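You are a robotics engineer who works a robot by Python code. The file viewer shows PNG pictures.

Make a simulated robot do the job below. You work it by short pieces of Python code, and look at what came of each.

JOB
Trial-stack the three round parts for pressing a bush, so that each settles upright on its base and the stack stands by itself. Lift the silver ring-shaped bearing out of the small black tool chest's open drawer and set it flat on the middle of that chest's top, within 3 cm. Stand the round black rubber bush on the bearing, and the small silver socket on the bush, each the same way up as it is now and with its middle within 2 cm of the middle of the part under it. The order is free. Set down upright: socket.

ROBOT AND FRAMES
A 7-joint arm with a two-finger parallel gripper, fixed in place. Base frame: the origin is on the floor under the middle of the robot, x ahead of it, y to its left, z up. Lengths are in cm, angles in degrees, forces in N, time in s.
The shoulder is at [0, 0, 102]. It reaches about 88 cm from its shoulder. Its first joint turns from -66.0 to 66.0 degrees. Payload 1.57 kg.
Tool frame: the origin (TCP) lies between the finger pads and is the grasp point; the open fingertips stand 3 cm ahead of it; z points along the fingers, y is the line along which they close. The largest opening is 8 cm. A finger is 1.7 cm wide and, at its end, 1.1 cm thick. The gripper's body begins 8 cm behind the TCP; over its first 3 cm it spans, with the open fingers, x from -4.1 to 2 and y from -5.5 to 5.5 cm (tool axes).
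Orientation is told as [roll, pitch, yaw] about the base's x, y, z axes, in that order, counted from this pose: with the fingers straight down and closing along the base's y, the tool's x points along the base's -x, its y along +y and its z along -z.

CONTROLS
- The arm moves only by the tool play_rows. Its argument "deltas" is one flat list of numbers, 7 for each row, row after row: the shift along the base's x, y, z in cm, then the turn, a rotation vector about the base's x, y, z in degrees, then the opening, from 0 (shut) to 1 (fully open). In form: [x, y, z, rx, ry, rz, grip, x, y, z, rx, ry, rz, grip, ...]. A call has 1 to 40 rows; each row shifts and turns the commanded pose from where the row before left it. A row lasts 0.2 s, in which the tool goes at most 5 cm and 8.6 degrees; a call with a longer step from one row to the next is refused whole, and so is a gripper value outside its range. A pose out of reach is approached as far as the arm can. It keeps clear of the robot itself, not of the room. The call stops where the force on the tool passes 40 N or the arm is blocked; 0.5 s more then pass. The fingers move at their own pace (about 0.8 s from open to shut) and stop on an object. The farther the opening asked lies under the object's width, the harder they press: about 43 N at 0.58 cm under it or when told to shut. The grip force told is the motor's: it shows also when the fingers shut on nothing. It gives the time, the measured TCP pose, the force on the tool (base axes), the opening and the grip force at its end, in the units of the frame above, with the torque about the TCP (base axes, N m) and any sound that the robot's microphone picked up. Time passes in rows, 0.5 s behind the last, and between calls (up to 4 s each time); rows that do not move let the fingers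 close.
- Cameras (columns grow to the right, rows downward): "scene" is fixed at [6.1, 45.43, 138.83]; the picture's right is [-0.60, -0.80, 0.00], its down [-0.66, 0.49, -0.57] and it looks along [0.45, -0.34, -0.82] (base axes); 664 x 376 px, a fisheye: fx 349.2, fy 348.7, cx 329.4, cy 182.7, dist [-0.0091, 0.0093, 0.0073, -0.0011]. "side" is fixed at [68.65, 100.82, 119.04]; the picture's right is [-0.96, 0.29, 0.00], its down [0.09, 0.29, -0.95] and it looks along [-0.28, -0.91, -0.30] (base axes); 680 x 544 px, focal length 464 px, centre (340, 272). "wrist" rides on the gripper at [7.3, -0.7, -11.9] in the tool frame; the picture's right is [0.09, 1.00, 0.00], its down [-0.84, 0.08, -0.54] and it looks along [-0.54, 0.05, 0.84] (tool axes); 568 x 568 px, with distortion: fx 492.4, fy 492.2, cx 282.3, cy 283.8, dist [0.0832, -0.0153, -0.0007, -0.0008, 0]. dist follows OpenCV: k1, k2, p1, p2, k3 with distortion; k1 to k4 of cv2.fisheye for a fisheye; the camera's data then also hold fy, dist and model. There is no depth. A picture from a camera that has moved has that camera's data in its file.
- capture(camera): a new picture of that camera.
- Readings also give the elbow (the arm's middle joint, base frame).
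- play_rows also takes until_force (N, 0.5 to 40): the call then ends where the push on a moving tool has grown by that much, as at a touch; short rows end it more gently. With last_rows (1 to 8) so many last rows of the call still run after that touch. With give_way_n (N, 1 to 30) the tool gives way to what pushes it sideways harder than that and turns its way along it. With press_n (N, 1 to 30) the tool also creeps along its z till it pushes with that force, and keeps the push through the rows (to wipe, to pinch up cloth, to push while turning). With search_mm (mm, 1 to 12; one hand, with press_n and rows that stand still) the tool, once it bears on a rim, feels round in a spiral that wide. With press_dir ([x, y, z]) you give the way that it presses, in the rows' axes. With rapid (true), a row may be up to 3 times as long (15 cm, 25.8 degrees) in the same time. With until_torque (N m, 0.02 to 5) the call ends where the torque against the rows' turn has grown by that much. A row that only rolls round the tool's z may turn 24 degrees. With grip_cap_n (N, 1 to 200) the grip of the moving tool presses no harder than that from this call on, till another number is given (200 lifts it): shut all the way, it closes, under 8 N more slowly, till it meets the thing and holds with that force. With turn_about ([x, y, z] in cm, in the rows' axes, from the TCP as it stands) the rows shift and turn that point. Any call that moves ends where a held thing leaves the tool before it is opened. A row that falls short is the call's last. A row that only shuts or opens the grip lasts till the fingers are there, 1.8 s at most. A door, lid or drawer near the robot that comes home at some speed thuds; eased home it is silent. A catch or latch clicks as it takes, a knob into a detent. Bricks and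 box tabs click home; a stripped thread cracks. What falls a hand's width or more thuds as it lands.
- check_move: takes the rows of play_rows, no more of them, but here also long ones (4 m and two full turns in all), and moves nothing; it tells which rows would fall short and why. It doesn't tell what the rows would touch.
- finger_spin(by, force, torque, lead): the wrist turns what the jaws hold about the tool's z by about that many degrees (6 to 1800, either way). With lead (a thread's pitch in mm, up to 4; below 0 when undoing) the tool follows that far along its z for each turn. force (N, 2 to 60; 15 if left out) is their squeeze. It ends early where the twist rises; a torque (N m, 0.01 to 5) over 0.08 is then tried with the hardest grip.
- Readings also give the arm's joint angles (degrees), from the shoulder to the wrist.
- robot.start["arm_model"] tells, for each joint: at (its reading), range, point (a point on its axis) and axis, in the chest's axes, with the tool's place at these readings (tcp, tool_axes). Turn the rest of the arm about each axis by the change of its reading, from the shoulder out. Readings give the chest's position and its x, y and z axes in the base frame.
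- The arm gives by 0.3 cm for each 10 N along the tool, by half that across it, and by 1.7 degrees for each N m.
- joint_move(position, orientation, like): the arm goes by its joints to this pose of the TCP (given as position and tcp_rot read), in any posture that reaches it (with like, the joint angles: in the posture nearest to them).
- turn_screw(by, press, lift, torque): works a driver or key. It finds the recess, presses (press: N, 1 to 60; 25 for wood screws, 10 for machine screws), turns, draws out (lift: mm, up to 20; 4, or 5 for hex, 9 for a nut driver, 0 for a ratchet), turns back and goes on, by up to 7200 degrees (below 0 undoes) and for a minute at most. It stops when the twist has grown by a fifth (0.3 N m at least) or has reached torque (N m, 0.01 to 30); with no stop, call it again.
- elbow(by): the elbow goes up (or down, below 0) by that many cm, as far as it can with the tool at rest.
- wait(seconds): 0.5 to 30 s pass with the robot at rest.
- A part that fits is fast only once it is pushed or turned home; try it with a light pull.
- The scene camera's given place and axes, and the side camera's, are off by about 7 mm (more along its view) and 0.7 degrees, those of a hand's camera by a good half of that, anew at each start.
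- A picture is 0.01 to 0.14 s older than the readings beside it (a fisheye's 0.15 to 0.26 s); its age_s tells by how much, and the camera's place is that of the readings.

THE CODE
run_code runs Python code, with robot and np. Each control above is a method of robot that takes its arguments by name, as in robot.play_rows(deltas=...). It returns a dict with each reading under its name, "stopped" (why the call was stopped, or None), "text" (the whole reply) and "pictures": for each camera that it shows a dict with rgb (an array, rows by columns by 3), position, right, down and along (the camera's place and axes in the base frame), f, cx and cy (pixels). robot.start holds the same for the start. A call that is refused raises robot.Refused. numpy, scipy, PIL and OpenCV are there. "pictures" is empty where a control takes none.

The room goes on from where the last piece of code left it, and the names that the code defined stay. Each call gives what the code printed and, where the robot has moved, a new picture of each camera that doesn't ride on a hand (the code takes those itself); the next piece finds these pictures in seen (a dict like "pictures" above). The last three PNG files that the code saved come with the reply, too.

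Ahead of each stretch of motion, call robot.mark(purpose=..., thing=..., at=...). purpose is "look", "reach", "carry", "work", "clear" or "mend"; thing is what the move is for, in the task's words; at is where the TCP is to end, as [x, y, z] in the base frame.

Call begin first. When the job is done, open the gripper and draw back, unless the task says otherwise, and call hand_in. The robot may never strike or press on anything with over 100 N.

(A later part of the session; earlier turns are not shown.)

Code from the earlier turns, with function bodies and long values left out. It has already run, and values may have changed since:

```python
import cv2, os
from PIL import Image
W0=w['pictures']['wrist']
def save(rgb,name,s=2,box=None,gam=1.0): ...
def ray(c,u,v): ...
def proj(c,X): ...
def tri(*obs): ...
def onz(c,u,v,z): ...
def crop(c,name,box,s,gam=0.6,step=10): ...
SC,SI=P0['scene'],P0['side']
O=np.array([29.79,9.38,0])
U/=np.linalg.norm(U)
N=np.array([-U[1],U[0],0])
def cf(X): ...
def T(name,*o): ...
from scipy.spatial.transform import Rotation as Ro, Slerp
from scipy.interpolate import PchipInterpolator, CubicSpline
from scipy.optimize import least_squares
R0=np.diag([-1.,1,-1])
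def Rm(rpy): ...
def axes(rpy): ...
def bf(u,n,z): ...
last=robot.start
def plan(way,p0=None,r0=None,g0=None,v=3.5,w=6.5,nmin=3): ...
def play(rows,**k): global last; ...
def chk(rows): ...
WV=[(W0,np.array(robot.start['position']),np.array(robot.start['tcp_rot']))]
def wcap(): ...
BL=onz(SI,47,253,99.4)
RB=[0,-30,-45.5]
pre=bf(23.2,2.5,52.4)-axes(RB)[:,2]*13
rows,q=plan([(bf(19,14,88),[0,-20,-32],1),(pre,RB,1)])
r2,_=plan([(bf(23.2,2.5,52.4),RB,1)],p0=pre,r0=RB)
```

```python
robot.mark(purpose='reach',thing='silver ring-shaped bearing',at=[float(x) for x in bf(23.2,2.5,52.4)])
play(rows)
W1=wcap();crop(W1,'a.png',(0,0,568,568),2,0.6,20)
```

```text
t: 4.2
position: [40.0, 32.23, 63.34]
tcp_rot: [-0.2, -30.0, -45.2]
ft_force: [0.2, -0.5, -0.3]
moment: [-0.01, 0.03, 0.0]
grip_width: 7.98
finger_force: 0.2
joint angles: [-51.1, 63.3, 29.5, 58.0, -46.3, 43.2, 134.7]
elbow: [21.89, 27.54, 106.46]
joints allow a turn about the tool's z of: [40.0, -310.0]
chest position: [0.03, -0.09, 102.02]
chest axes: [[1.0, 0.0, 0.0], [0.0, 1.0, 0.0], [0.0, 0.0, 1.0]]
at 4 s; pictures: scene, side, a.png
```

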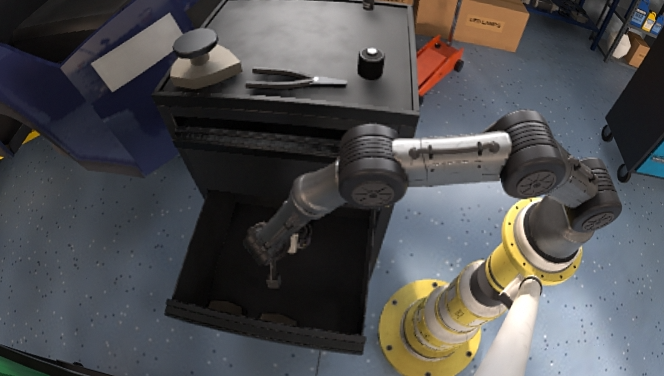

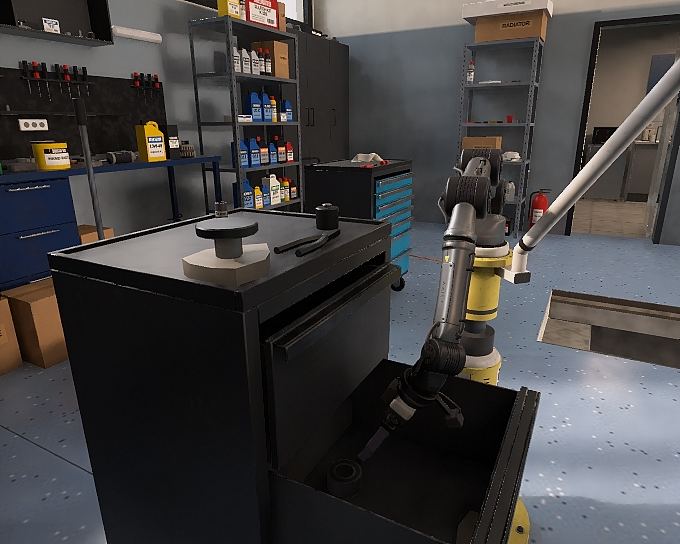

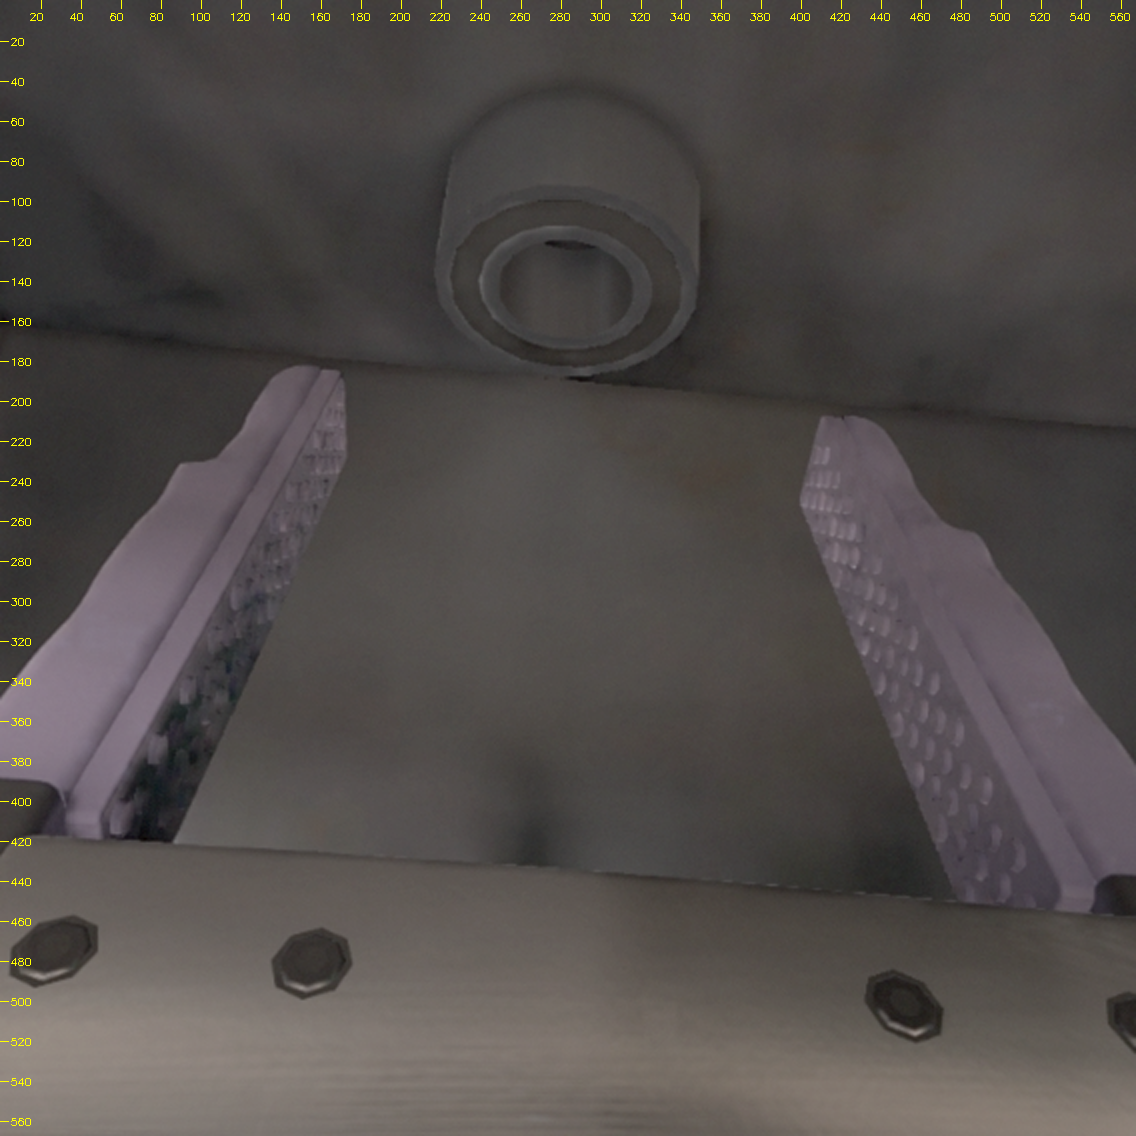

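```python
S1=dict(seen)
def toolpts(k,pts):
    c,p,r=WV[k];return p+np.array(pts)@axes(r).T
for k in (0,1):
    print(proj(WV[k][0],toolpts(k,[[.85,-3.99,3],[-.85,-3.99,3],[.85,3.99,3],[-.85,3.99,3],[0,0,0]])).round(1).tolist())
    c,p,r=WV[k];A=axes(r);print(A.T@(c['position']-p),A.T@c['right'],A.T@c['down'],A.T@c['along'])
T('b',(W1,283,140),(W0,260,157.8))
T('b',(W1,283,140),(SI,344,470.2))
T('b',(W1,283,140),(SI,344,470.2),(W0,260,157.8),(SC,299,230.3))
crop(W1,'a.png',(140,20,440,270),4,0.5,10)
crop(S1['scene'],'b.png',(330,0,430,120),9,0.6,10)
crop(S1['side'],'c.png',(310,330,480,510),6,0.45,10)
```

```text
[[164.3, 192.3], [166.4, 239.3], [409.3, 213.9], [397.7, 258.6], [285.9, 274.4]]
[  7.3807931   -0.73921698 -11.90844454] [0.09229602 0.99569436 0.00409891] [-0.83475014  0.07965101 -0.54481956] [-0.5427642   0.04693655  0.83853717]
[[159.7, 188.8], [162.1, 236.5], [406.1, 210.2], [394.6, 255.4], [282.3, 270.4]]
[  7.18544091  -0.67816271 -11.92890332] [ 0.09226702  0.99576418 -0.0010897 ] [-0.83764305  0.07698896 -0.54076251] [-0.53833123  0.05079273  0.8412184 ]
b [45.01 27.2  51.75] [0.03, 0.03] [23.35  2.05 51.75]
b [45.12 26.94 52.09] [0.44, 0.44] [23.24  1.78 52.09]
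b [45.25 26.8  52.23] [0.66, 0.23, 0.57, 1.01] [23.24  1.59 52.23]
at 4 s; pictures: a.png, b.png, c.png
```

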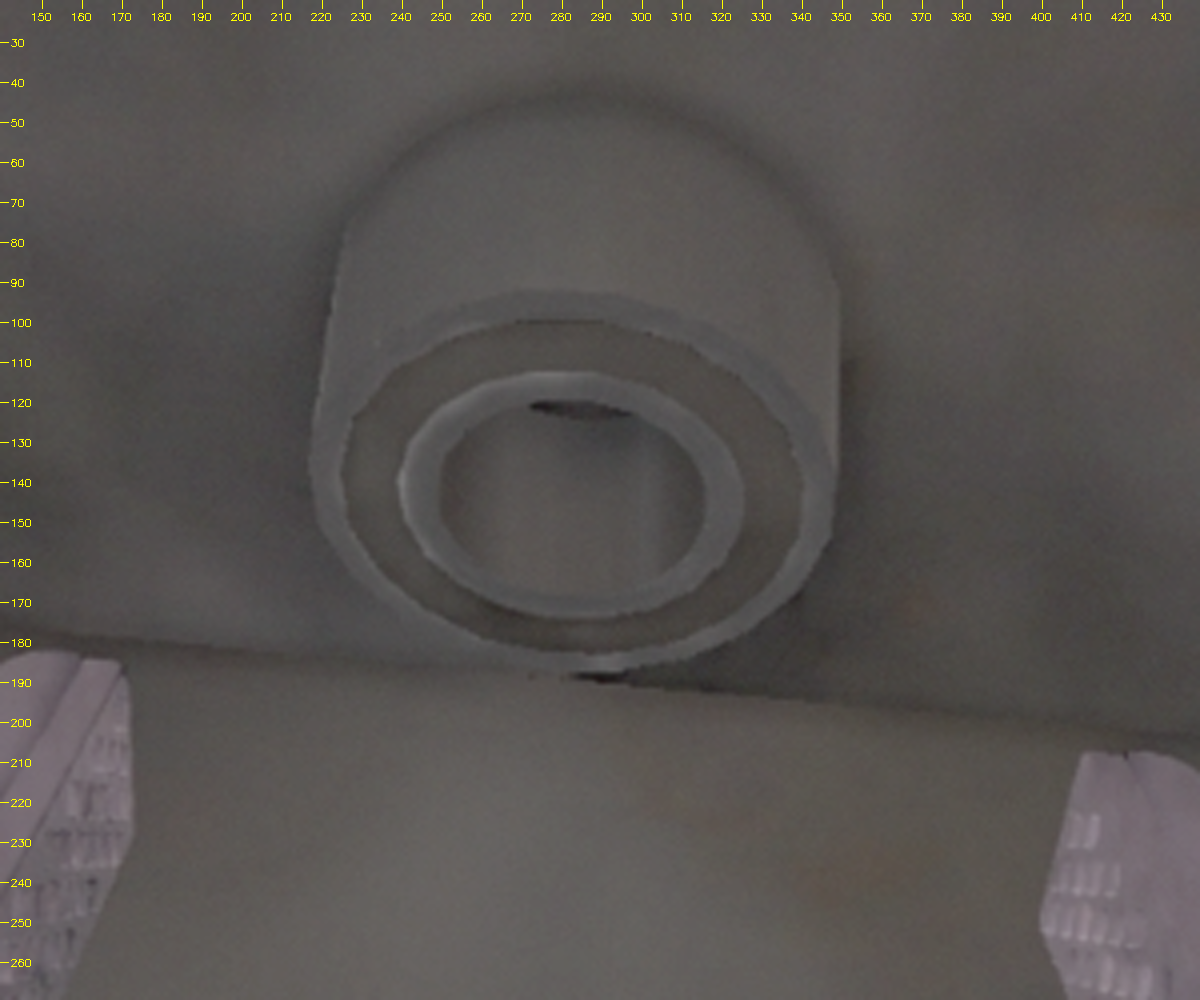

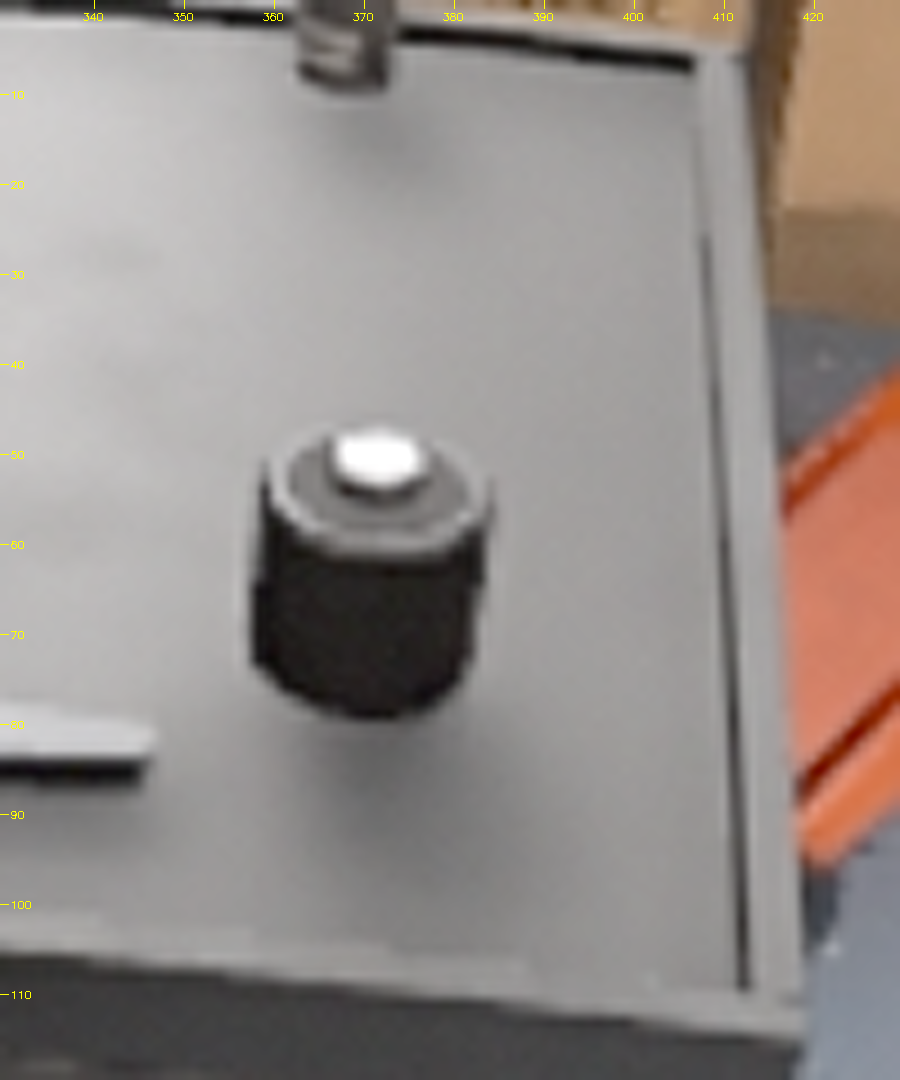

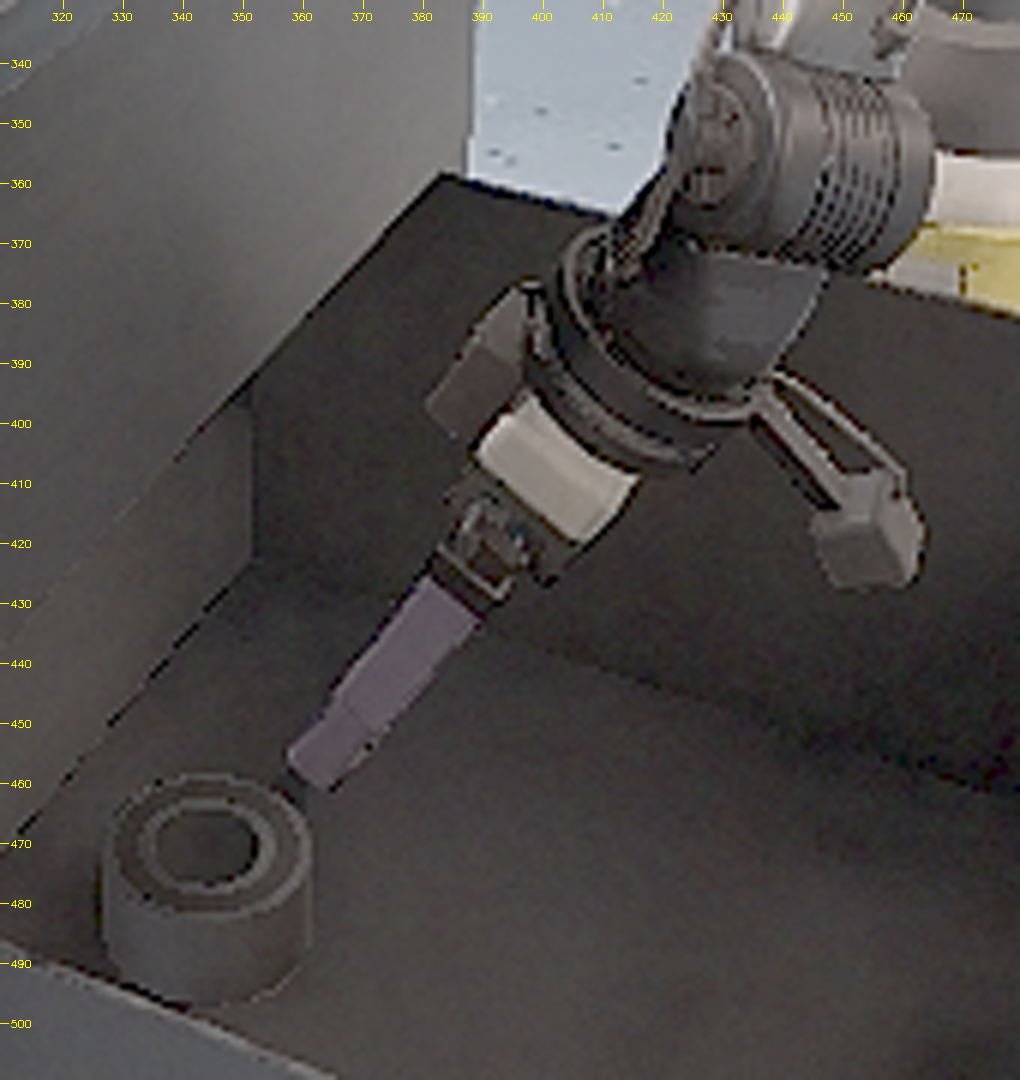

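```python
# nominal wrist mount (tool frame)
def camM(c): 
    M=np.array([c['right'],c['down'],c['along']]).T;u_,_,v_=np.linalg.svd(M);return u_@v_
def mount():
    t=np.mean([axes(r).T@(c['position']-p) for c,p,r in WV]+[np.array([7.3,-.7,-11.9])]*4,0)
    M=Ro.from_matrix([axes(r).T@camM(c) for c,p,r in WV]).mean().as_matrix();return t,M
def toolpose(c):
    t,M=mount();A=camM(c)@M.T;return c['position']-A@t,A
def corr(c,x):
    M=camM(c);M2=M@Ro.from_rotvec(x[3:],degrees=True).as_matrix()
    d=dict(c);d['position']=c['position']+M@x[:3];d['right'],d['down'],d['along']=M2.T;return d
def kind(c): return {'fisheye':0,None:1,'radial':2}[c.get('model')]
def tp(c,pt): p,A=toolpose(c);return p+A@np.array(pt,float)
PTS={'FL':[(SC,152.5,94),(SI,238,291.5)],'FR':[(SC,418.8,114),(SI,390,222.5)],'BR':[(SC,412.5,4.5),(SI,240.5,207.5)],
 'ptip':[(SC,346.5,82),(SI,339,229)],'ph1':[(SC,246,84),(SI,298,252.5)],'ph2':[(SC,252.5,70),(SI,276,249.5)],
 'bushtop':[(SC,371.5,50.3),(SI,326.5,203.5)],
 'bear':[(SC,299,230.3),(SI,344,470.2),(W0,260,157.8),(W1,282.7,143.8)],
 'ufR':[(SC,378,211),(W0,142,70)],'dhR':[(SC,362,354),(SI,540,392)],'dhL':[(SC,164,314),(W0,564,172)],
 'dfR':[(SC,366,336),(SI,522,386)],'dfL':[(SC,167,299),(W0,539,190)],'flR':[(SC,367,219),(SI,352,422)],
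 'pad1':[(SC,210,300),(W0,449.5,155)],'pad2':[(SC,241.5,307),(W0,421,112)],'pad3':[(SC,262,312.5),(W0,405,80)],'pad4':[(SC,296,321),(W0,375,27)]}
KN=[(W1,W1,[.8,-3.99,3],170,185),(W1,W1,[-.8,-3.99,3],173,230),(W1,W1,[.8,3.99,3],410.5,208),(W1,W1,[-.8,3.99,3],399.5,250),
    (SI,W0,[0,4.5,3],473.7,148),(SI,W0,[0,-4.5,3],445.7,146),(SI,W1,[0,4.5,3],361.5,457.5),
    (SC,W0,[0,4.5,3],299.5,121),(SC,W0,[0,-4.5,3],374,83)]
def BA(verbose=True):
    names=list(PTS);X0=np.array([tri(*PTS[n])[0] for n in names]).ravel()
    K=[(c,tp(w,pt),u,v) for c,w,pt,u,v in KN]
    sig=np.array([.45,.45,.8,.45,.45,.45]*2+[.25,.25,.4,.25,.25,.25])
    def res(x):
        r=list(x[:18]/sig);cc={}
        def C(c):
            if id(c) not in cc: k=kind(c);cc[id(c)]=corr(c,x[6*k:6*k+6])
            return cc[id(c)]
        for i,n in enumerate(names):
            for c,u,v in PTS[n]: r+=list((proj(C(c),x[18+3*i:21+3*i])[0]-[u,v])/(1.2 if kind(c)==2 else .8))
        for c,X,u,v in K: r+=list((proj(C(c),X)[0]-[u,v])/[2,.8,2][kind(c)])
        return np.array(r)
    s=least_squares(res,np.r_[np.zeros(18),X0],loss='soft_l1')
    global CX,PX
    CX=s.x[:18].reshape(3,6);PX={n:s.x[18+3*i:21+3*i] for i,n in enumerate(names)}
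    sd=np.sqrt(np.diag(np.linalg.inv(s.jac.T@s.jac)))
    if verbose:
        print(CX.round(2),'rms',np.sqrt(np.mean(s.fun**2)).round(2),'max',np.abs(s.fun).max().round(1))
        for i,n in enumerate(names): print(n,PX[n].round(2),cf(PX[n]),sd[18+3*i:21+3*i].round(2))
def CC(c): return corr(c,CX[kind(c)])
BA()
b=PX['bear'];c=CC(W1)
print('R',[np.linalg.norm(onz(c,u,v,b[2])-b).round(2) for u,v in [(217,138),(348.5,142),(283,92),(285,187.5)]])
print('r',[np.linalg.norm(onz(c,u,v,b[2])-b).round(2) for u,v in [(249.5,142),(316,145),(283,119.5),(283,167.5)]])
def circ(X,r,n=60): t=np.linspace(0,2*np.pi,n);return np.array(X)+np.c_[r*np.cos(t),r*np.sin(t),0*t]
def over(c,curves,name,box,s,gam=.55):
    crop(c,name,box,s,gam,20);im=np.array(Image.open(name))
    for X in curves:
        for u,v in proj(CC(c),X): cv2.circle(im,(int((u-box[0]+.5)*s),int((v-box[1]+.5)*s)),1,(255,0,0),-1)
    Image.fromarray(im).save(name)
over(W1,[circ(b,3.55),circ(b,1.8),circ(b-[0,0,3.7],3.55),circ(b-[0,0,3.7],1.8)],'a.png',(180,20,400,220),5)
p,A=toolpose(W1);print(p,A.T@(b-p))
```

```text
[[ 0.4   0.27 -0.18 -0.51 -0.2   0.31]
 [ 0.12  0.17 -0.21 -0.1   0.    0.17]
 [-0.15  0.25 -0.33 -0.05 -0.16 -0.07]] rms 0.36 max 1.2
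FL [64.85 44.04 98.76] [49.3   0.15 98.76] [0.18 0.29 0.18]
FR [29.31  9.21 98.87] [-0.46  0.22 98.87] [0.17 0.28 0.21]
BR [ 58.4  -20.56  98.75] [ -0.57 -41.41  98.75] [0.29 0.58 0.28]
ptip [42.36 14.15 99.28] [12.32 -5.41 99.28] [0.17 0.25 0.18]
ph1 [53.7  28.32 98.97] [30.33 -3.24 98.97] [0.16 0.24 0.16]
ph2 [56.83 25.32 98.94] [30.46 -7.58 98.94] [0.17 0.26 0.17]
bushtop [ 43.13   7.95 103.39] [  8.51 -10.37 103.39] [0.18 0.29 0.18]
bear [45.22 26.74 51.85] [23.17  1.57 51.85] [0.16 0.19 0.22]
ufR [30.64 12.9  68.63] [ 3.08  1.92 68.63] [0.36 0.46 1.23]
dhR [ 7.78 36.25 68.85] [ 3.13 34.6  68.85] [0.21 0.23 0.28]
dhL [38.24 66.31 68.08] [45.93 34.68 68.08] [0.45 0.56 1.12]
dfR [10.03 33.5  69.04] [ 2.81 31.05 69.04] [0.2  0.23 0.28]
dfL [40.76 63.96 68.42] [46.07 31.25 68.42] [0.49 0.53 1.12]
flR [37.43  8.32 49.25] [ 4.71 -6.11 49.25] [0.23 0.42 0.42]
pad1 [42.71 57.88 50.14] [43.2  25.54 50.14] [0.65 0.53 1.72]
pad2 [36.41 51.56 49.85] [34.28 25.45 49.85] [0.48 0.38 1.6 ]
pad3 [31.92 47.8  50.45] [28.45 25.92 50.45] [0.39 0.31 1.52]
pad4 [25.46 41.99 49.37] [19.76 26.3  49.37] [0.33 0.28 1.62]
R [np.float64(3.46), np.float64(3.46), np.float64(3.37), np.float64(3.61)]
r [np.float64(1.75), np.float64(1.76), np.float64(1.69), np.float64(1.84)]
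[40.08267814 32.22112986 63.38288785] [-0.77709023 -0.20219169 13.7371131 ]
at 4 s; pictures: a.png
```

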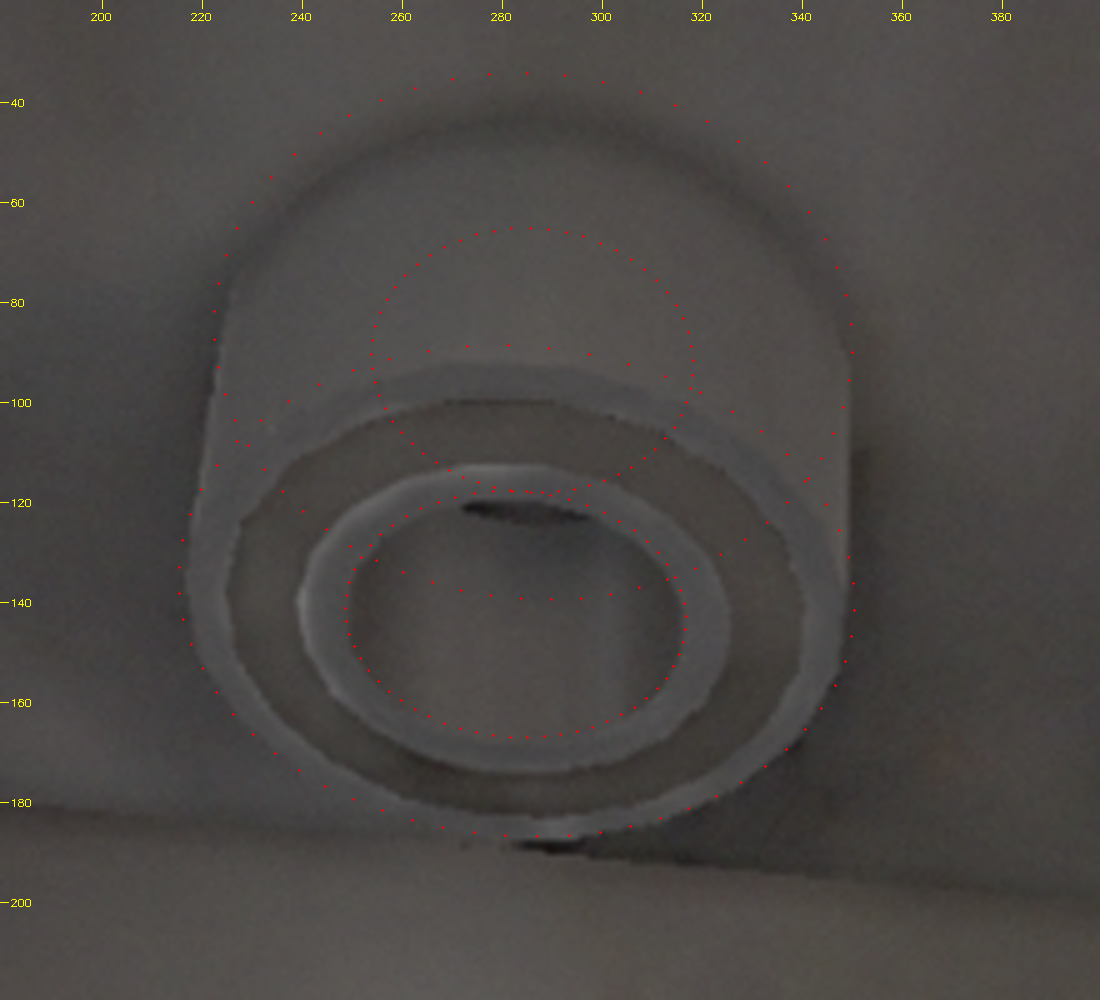

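```python
GB=np.array([44.57,27.39,52.1])
robot.mark(purpose='reach',thing='silver ring-shaped bearing',at=GB.tolist())
def here():
    p,A=toolpose(WV[-1][0]);return dict(p0=p,r0=Ro.from_matrix(A@R0).as_euler('xyz',degrees=True))
rows,q=plan([(GB-4.5*axes(RB)[:,2],RB,1)],v=2,**here())
play(rows)
W2=wcap();print(here(),q[-1])
b=np.array([45.27,26.68,51.88])
over(W2,[circ(b,3.47),circ(b,1.76),circ(b-[0,0,3.35],3.47),circ(b-[0,0,3.35],1.76)],'a.png',(120,30,460,300),3)
```

```text
t: 5.9
position: [42.94, 28.81, 56.23]
tcp_rot: [0.0, -30.4, -45.6]
ft_force: [0.3, -0.2, 0.7]
moment: [0.02, -0.04, 0.01]
grip_width: 7.98
finger_force: 0.0
joint angles: [-46.3, 74.5, 29.1, 49.3, -50.8, 40.7, 135.4]
elbow: [24.32, 25.49, 99.96]
joints allow a turn about the tool's z of: [40.0, -310.0]
chest position: [0.03, -0.09, 102.02]
chest axes: [[1.0, 0.0, 0.0], [0.0, 1.0, 0.0], [0.0, 0.0, 1.0]]
{'p0': array([43.08413703, 28.85712564, 56.18956664]), 'r0': array([-3.01724394e-02, -3.03651370e+01, -4.57359490e+01])} [ 42.99295416  28.99481351  55.99711432   0.         -30.
 -45.5          1.        ]
at 6 s; pictures: scene, side, a.png
```

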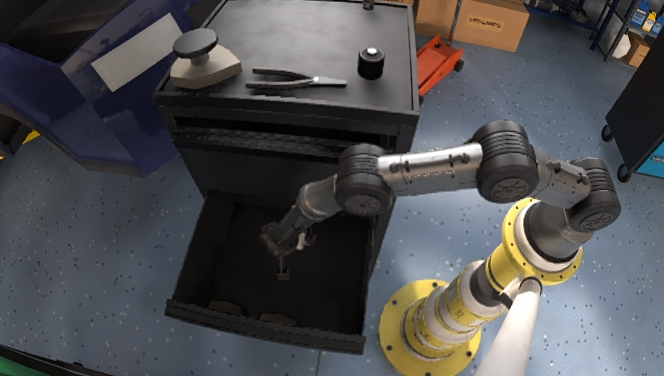

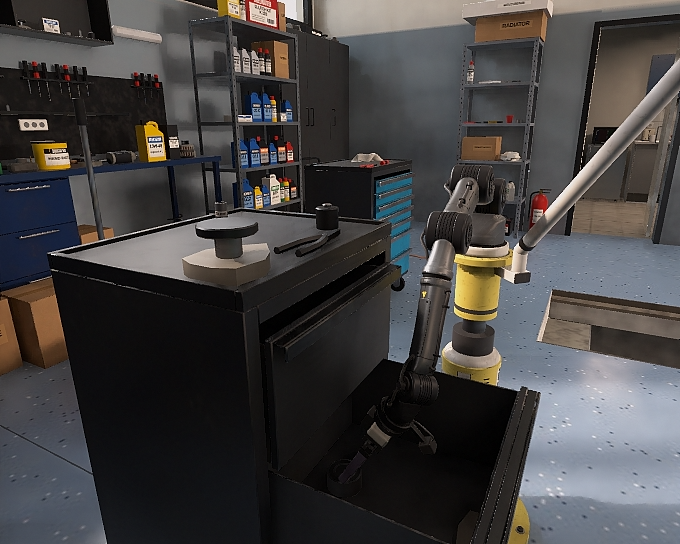

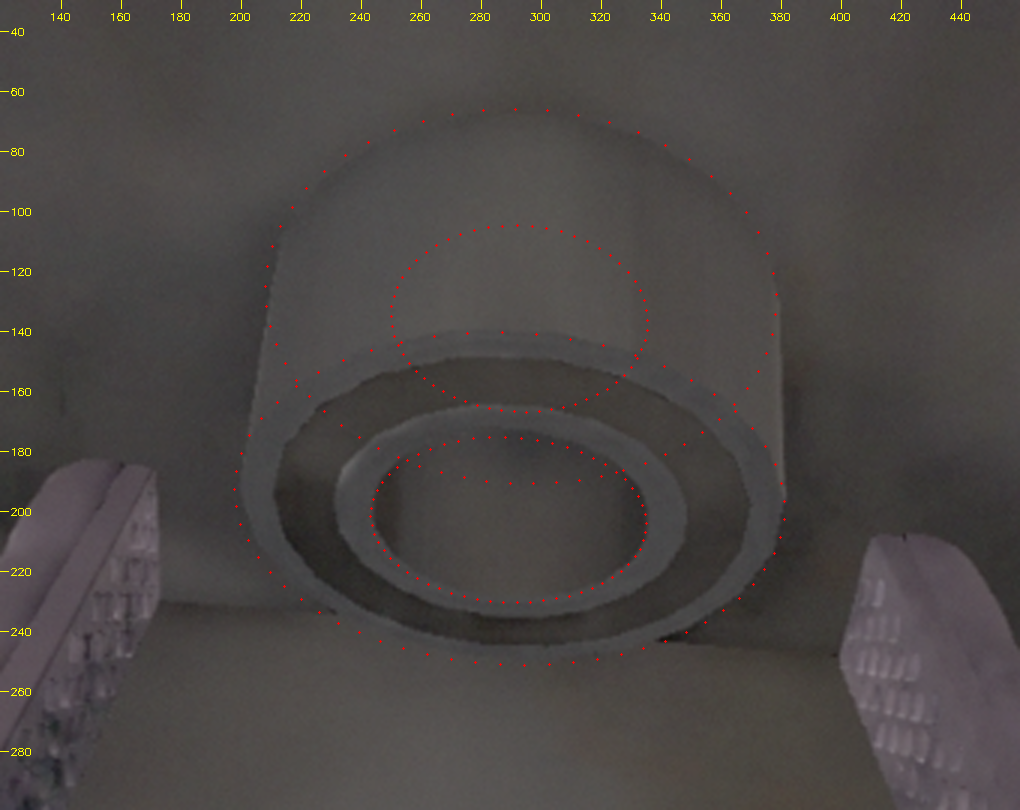

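```python
GB=np.array([44.58,27.40,52.0])
robot.mark(purpose='reach',thing='silver ring-shaped bearing',at=GB.tolist())
rows,q=plan([(GB,RB,1)],v=1.2,**here())
play(rows,until_force=8)
if last['stopped'] is None:
    W3=wcap();print(here())
    play([[0,0,0,0,0,0,0],[0,0,0,0,0,0,0]])
W4=wcap();print(here())
over(W4,[circ(b,3.47),circ(b,1.76),circ(b-[0,0,3.35],3.47)],'a.png',(100,50,480,380),3)
```

```text
t: 8.4
position: [44.39, 27.26, 52.06]
tcp_rot: [-0.3, -29.9, -45.7]
ft_force: [-0.6, -0.5, -0.4]
moment: [0.0, -0.02, -0.02]
grip_width: 7.98
finger_force: 0.0
joint angles: [-43.9, 82.7, 26.4, 43.0, -50.8, 40.0, 132.8]
elbow: [25.26, 24.27, 95.7]
joints allow a turn about the tool's z of: [40.0, -310.0]
chest position: [0.03, -0.09, 102.02]
chest axes: [[1.0, 0.0, 0.0], [0.0, 1.0, 0.0], [0.0, 0.0, 1.0]]
{'p0': array([44.37908263, 27.32249256, 52.04992155]), 'r0': array([ -0.27527025, -29.82187674, -45.65196338])}
t: 9.2
position: [44.41, 27.26, 52.06]
tcp_rot: [0.1, -29.8, -45.4]
ft_force: [-0.9, 1.1, 0.3]
mean force: [-0.53, 0.4, 0.33]
moment: [-0.09, -0.05, -0.06]
grip_width: 7.16
finger_force: 42.9
joint angles: [-43.8, 82.3, 27.0, 43.3, -51.6, 39.4, 133.4]
elbow: [25.09, 23.99, 96.01]
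joints allow a turn about the tool's z of: [40.0, -310.0]
chest position: [0.03, -0.09, 102.02]
chest axes: [[1.0, 0.0, 0.0], [0.0, 1.0, 0.0], [0.0, 0.0, 1.0]]
{'p0': array([44.40180764, 27.34374289, 52.00493878]), 'r0': array([  0.07567534, -29.7974235 , -45.35594277])}
at 9 s; pictures: scene, side, a.png
```

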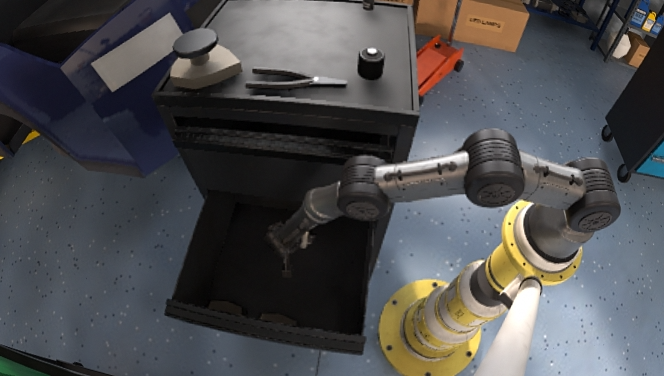

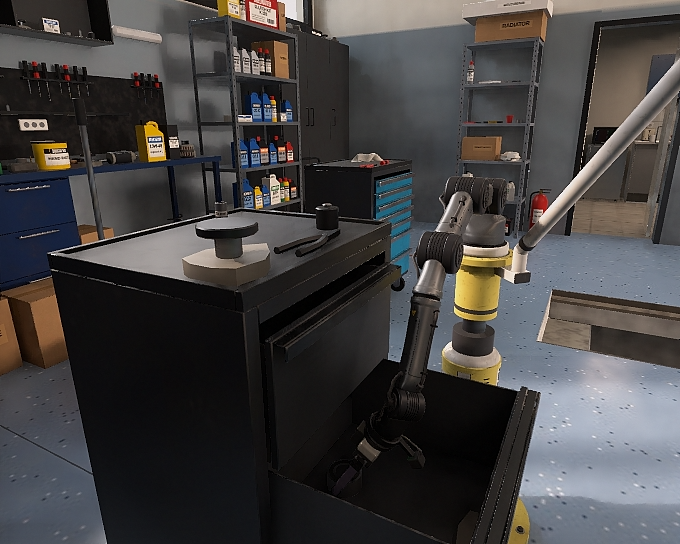

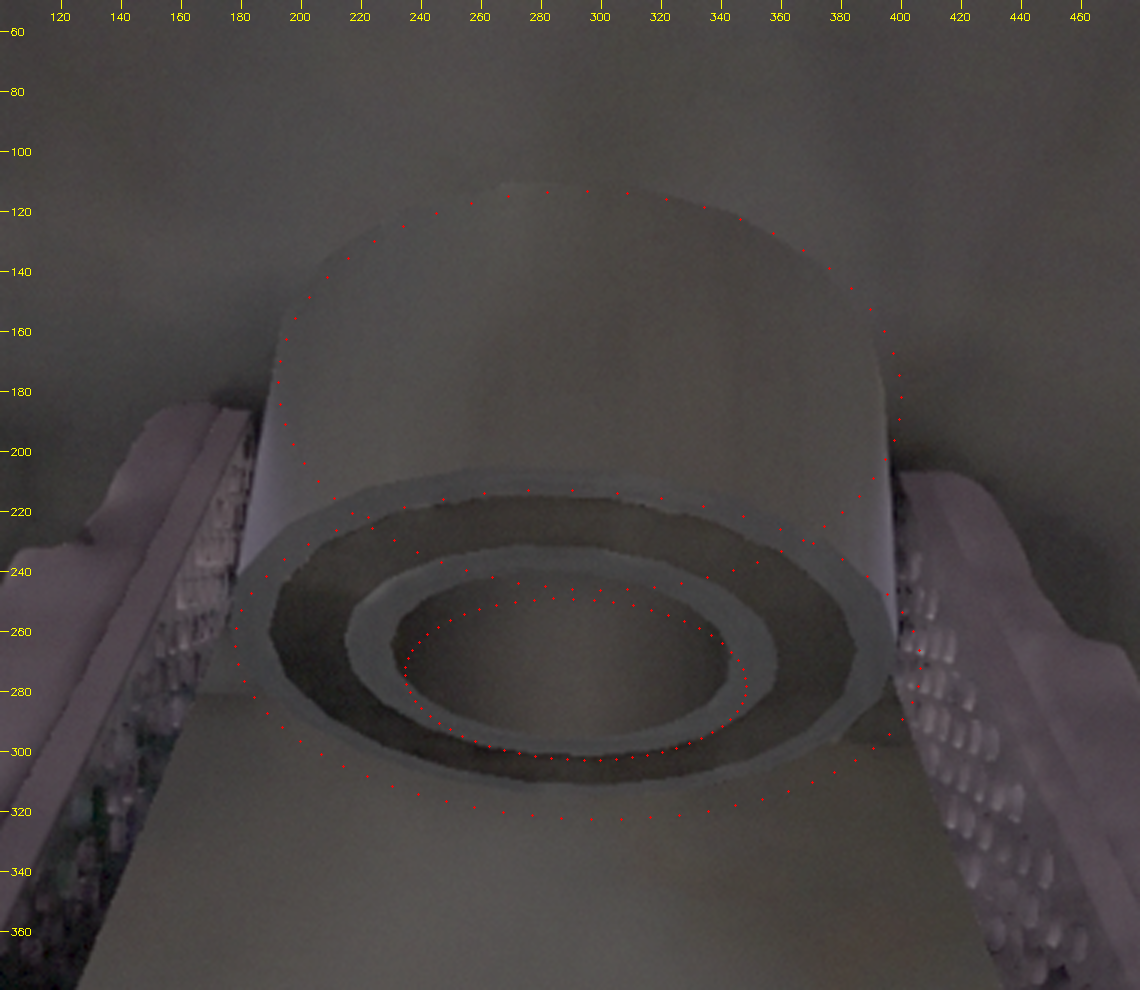

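```python
from scipy.ndimage import map_coordinates, gaussian_filter
def edges(c,X,r,sign,rng=6,sel=None,n=72,sm=1.0):
    g=gaussian_filter(np.asarray(c['rgb'],float).mean(2)**.6,sm)
    P=proj(CC(c),circ(X,r,n+1))[:-1];t=np.roll(P,-1,0)-np.roll(P,1,0);nn=np.c_[t[:,1],-t[:,0]];nn/=np.linalg.norm(nn,axis=1)[:,None]
    if np.mean(np.sum(nn*(P-P.mean(0)),1))<0: nn=-nn
    s=np.arange(-rng,rng+.01,.25);out=[]
    for i,(p,d) in enumerate(zip(P,nn)):
        if sel is not None and not sel(p): continue
        L=p+s[:,None]*d;gr=np.gradient(map_coordinates(g,[L[:,1],L[:,0]],order=1))
        gr=np.abs(gr) if sign==0 else gr*sign
        out.append(L[np.argmax(gr)])
    return np.array(out)
def rays(c,E): return CC(c)['position'],np.array([ray(CC(c),u,v)[1] for u,v in E])
def cres(o,D,X,r):
    Q=o+D*((X[2]-o[2])/D[:,2])[:,None];return np.linalg.norm(Q[:,:2]-X[:2],axis=1)-r
def fitc(obs,X,r,fixr=False,fixz=False):
    RR=[rays(c,E) for c,E in obs]
    f=lambda x:np.r_[np.concatenate([cres(o,D,x[:3],x[3]) for o,D in RR]),100*fixr*(x[3]-r),100*fixz*(x[2]-X[2])]
    s=least_squares(f,np.r_[X,r],loss='soft_l1',f_scale=.03);return s.x,np.median(np.abs(s.fun))
OB={}
for nm,c,uv in [('1',W1,(282.7,143.8)),('2',W2,(290,201)),('3',W3,(289,268)),('4',W4,(286.5,268))]:
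    X=onz(CC(c),*uv,51.6);r=2.27
    for it in range(3):
        E=edges(c,X,r,-1,5-it);x,e=fitc([(c,E)],X,r,fixz=True);X,r=x[:3],x[3]
    OB[nm]=(c,E);print(nm,x.round(2),round(e,3),proj(CC(c),X).round(1))
print(fitc([OB[k] for k in '123'],X,r))
crop(W3,'a.png',(100,50,480,380),3,.5,20)
crop(seen['side'],'b.png',(310,400,440,510),8,0.4,10)
```

```text
1 [45.5  26.45 51.6   2.32] 0.015 [[282.3 145.7]]
2 [45.49 26.51 51.6   2.29] 0.011 [[289.5 203.5]]
3 [45.22 26.47 51.6   2.24] 0.015 [[287.  270.7]]
4 [45.17 26.55 51.6   2.23] 0.013 [[286.4 270.9]]
(array([45.73608726, 26.21232425, 51.30274445,  2.35130645]), np.float64(0.03861729947129788))
at 9 s; pictures: a.png, b.png
```

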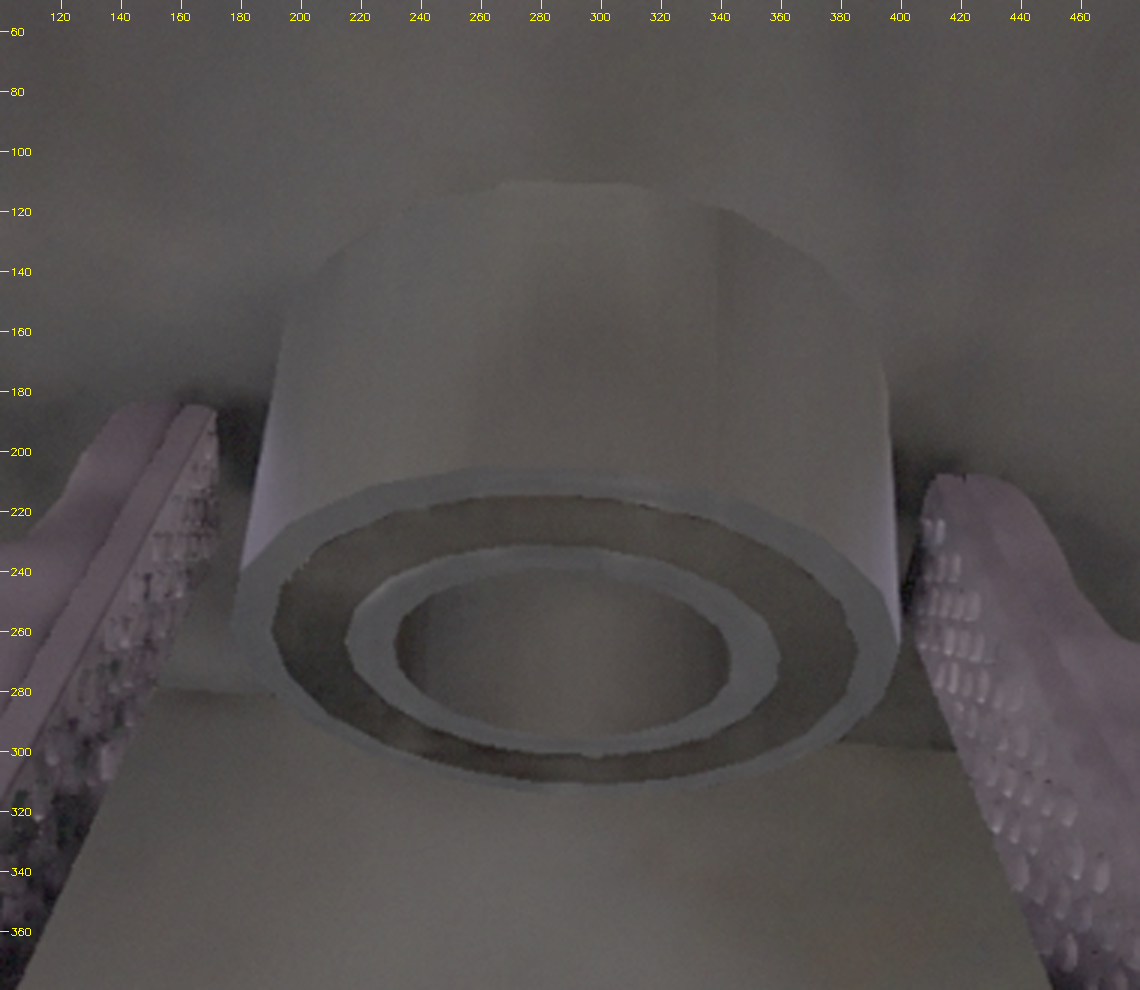

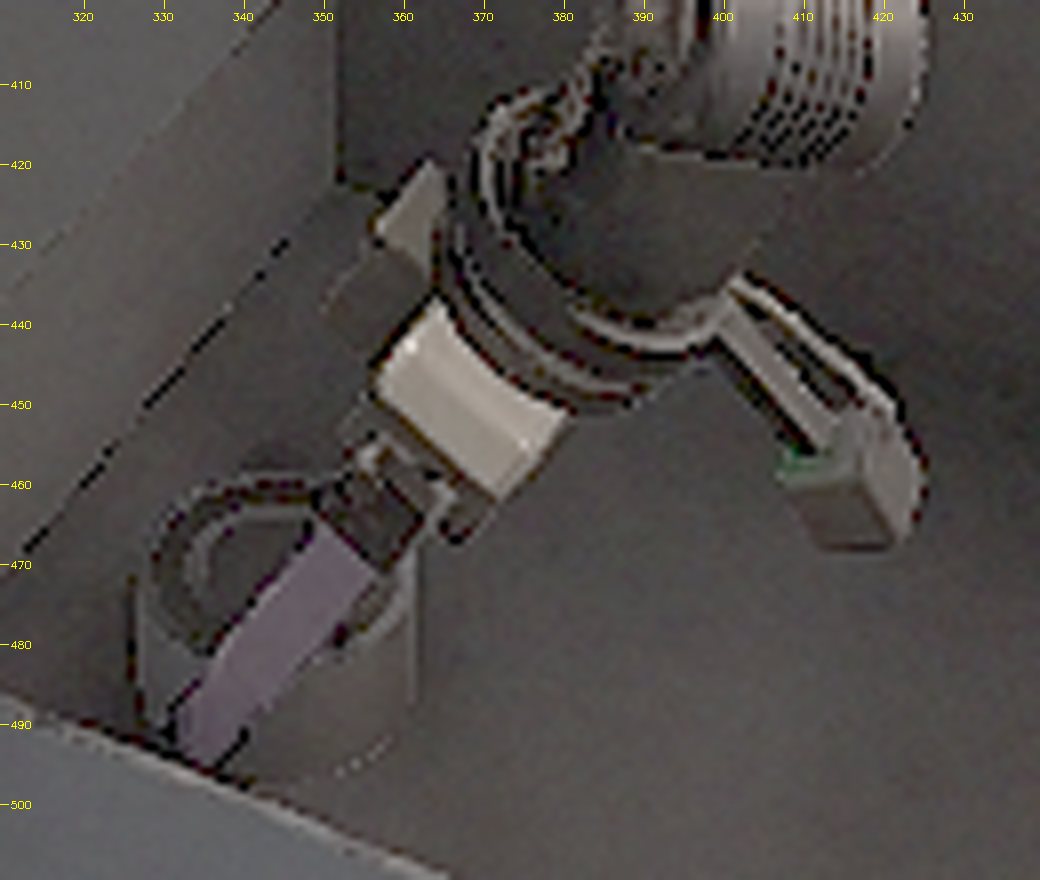

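```python
BL=onz(CC(SI),47,253,98.8);MID=(PX['FL']+PX['FR']+PX['BR']+BL)/4;print(BL,MID)
cmd=[np.array([44.42,27.35,52.08]),np.array([0.1,-29.75,-45.5])]
def go(way,run=True,g0=None,v=3.5,w=6.5,nmin=3,**k):
    rows,q=plan(way,p0=cmd[0],r0=cmd[1],g0=g0,v=v,w=w,nmin=nmin)
    t=robot.check_move(deltas=[float(x) for x in rows.ravel()])['text'];print(len(rows),t)
    if run and 'every row is in reach' in t:
        play(rows,**k)
        if last['stopped'] is None: cmd[0],cmd[1]=q[-1,:3].copy(),q[-1,3:6].copy()
        else: cmd[0],cmd[1]=np.array(last['position'],float),np.array(last['tcp_rot'],float)
    return q
def hd(y): return np.array([np.cos(np.radians(y)),np.sin(np.radians(y)),0])
R1=[0,-29.8,-15]
PB=np.r_[MID[:2],102.3]-1.5*hd(-15)
robot.mark(purpose='carry',thing='silver ring-shaped bearing',at=PB.tolist())
rb=[0,-29.8,-45.5]
way=[(bf(23.05,3.3,55),rb,0),(bf(23,11,68),rb,0),(bf(22.5,14,86),[0,-29.8,-42],0),(bf(22.5,12.5,100),[0,-29.8,-35],0),(bf(23,5.5,109),[0,-29.8,-28],0),(bf(23.5,-10,109.5),[0,-29.8,-19],0),(PB+[0,0,2.2],R1,0)]
q=go(way,v=3.3)
W5=wcap();print(here(),cmd)
crop(W5,'a.png',(0,0,568,568),2,.7,20)
crop(robot.capture(camera='side')['pictures']['side'],'b.png',(160,130,360,270),6,.7,10)
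```

```text
[93.6  15.38 98.8 ] [61.54222658 12.01698397 98.79472791]
29 every row is in reach
t: 15.4
position: [60.36, 12.36, 104.71]
tcp_rot: [0.0, -29.7, -15.3]
ft_force: [-0.6, 0.5, -5.7]
moment: [0.03, 0.08, -0.03]
grip_width: 7.16
finger_force: 43.7
joint angles: [-17.1, 29.4, 12.2, 66.3, -20.9, 48.2, 43.1]
elbow: [22.59, 6.76, 130.06]
joints allow a turn about the tool's z of: [130.0, -210.0]
chest position: [0.04, -0.09, 102.02]
chest axes: [[1.0, 0.0, -0.0001], [0.0, 1.0, 0.0], [0.0001, 0.0, 1.0]]
{'p0': array([ 60.22887046,  12.50357522, 104.55809906]), 'r0': array([  0.07469107, -29.68753058, -15.25779783])} [array([ 60.09333784,  12.40521254, 104.5       ]), array([  0. , -29.8, -15. ])]
at 15 s; pictures: scene, side, a.png, b.png
```

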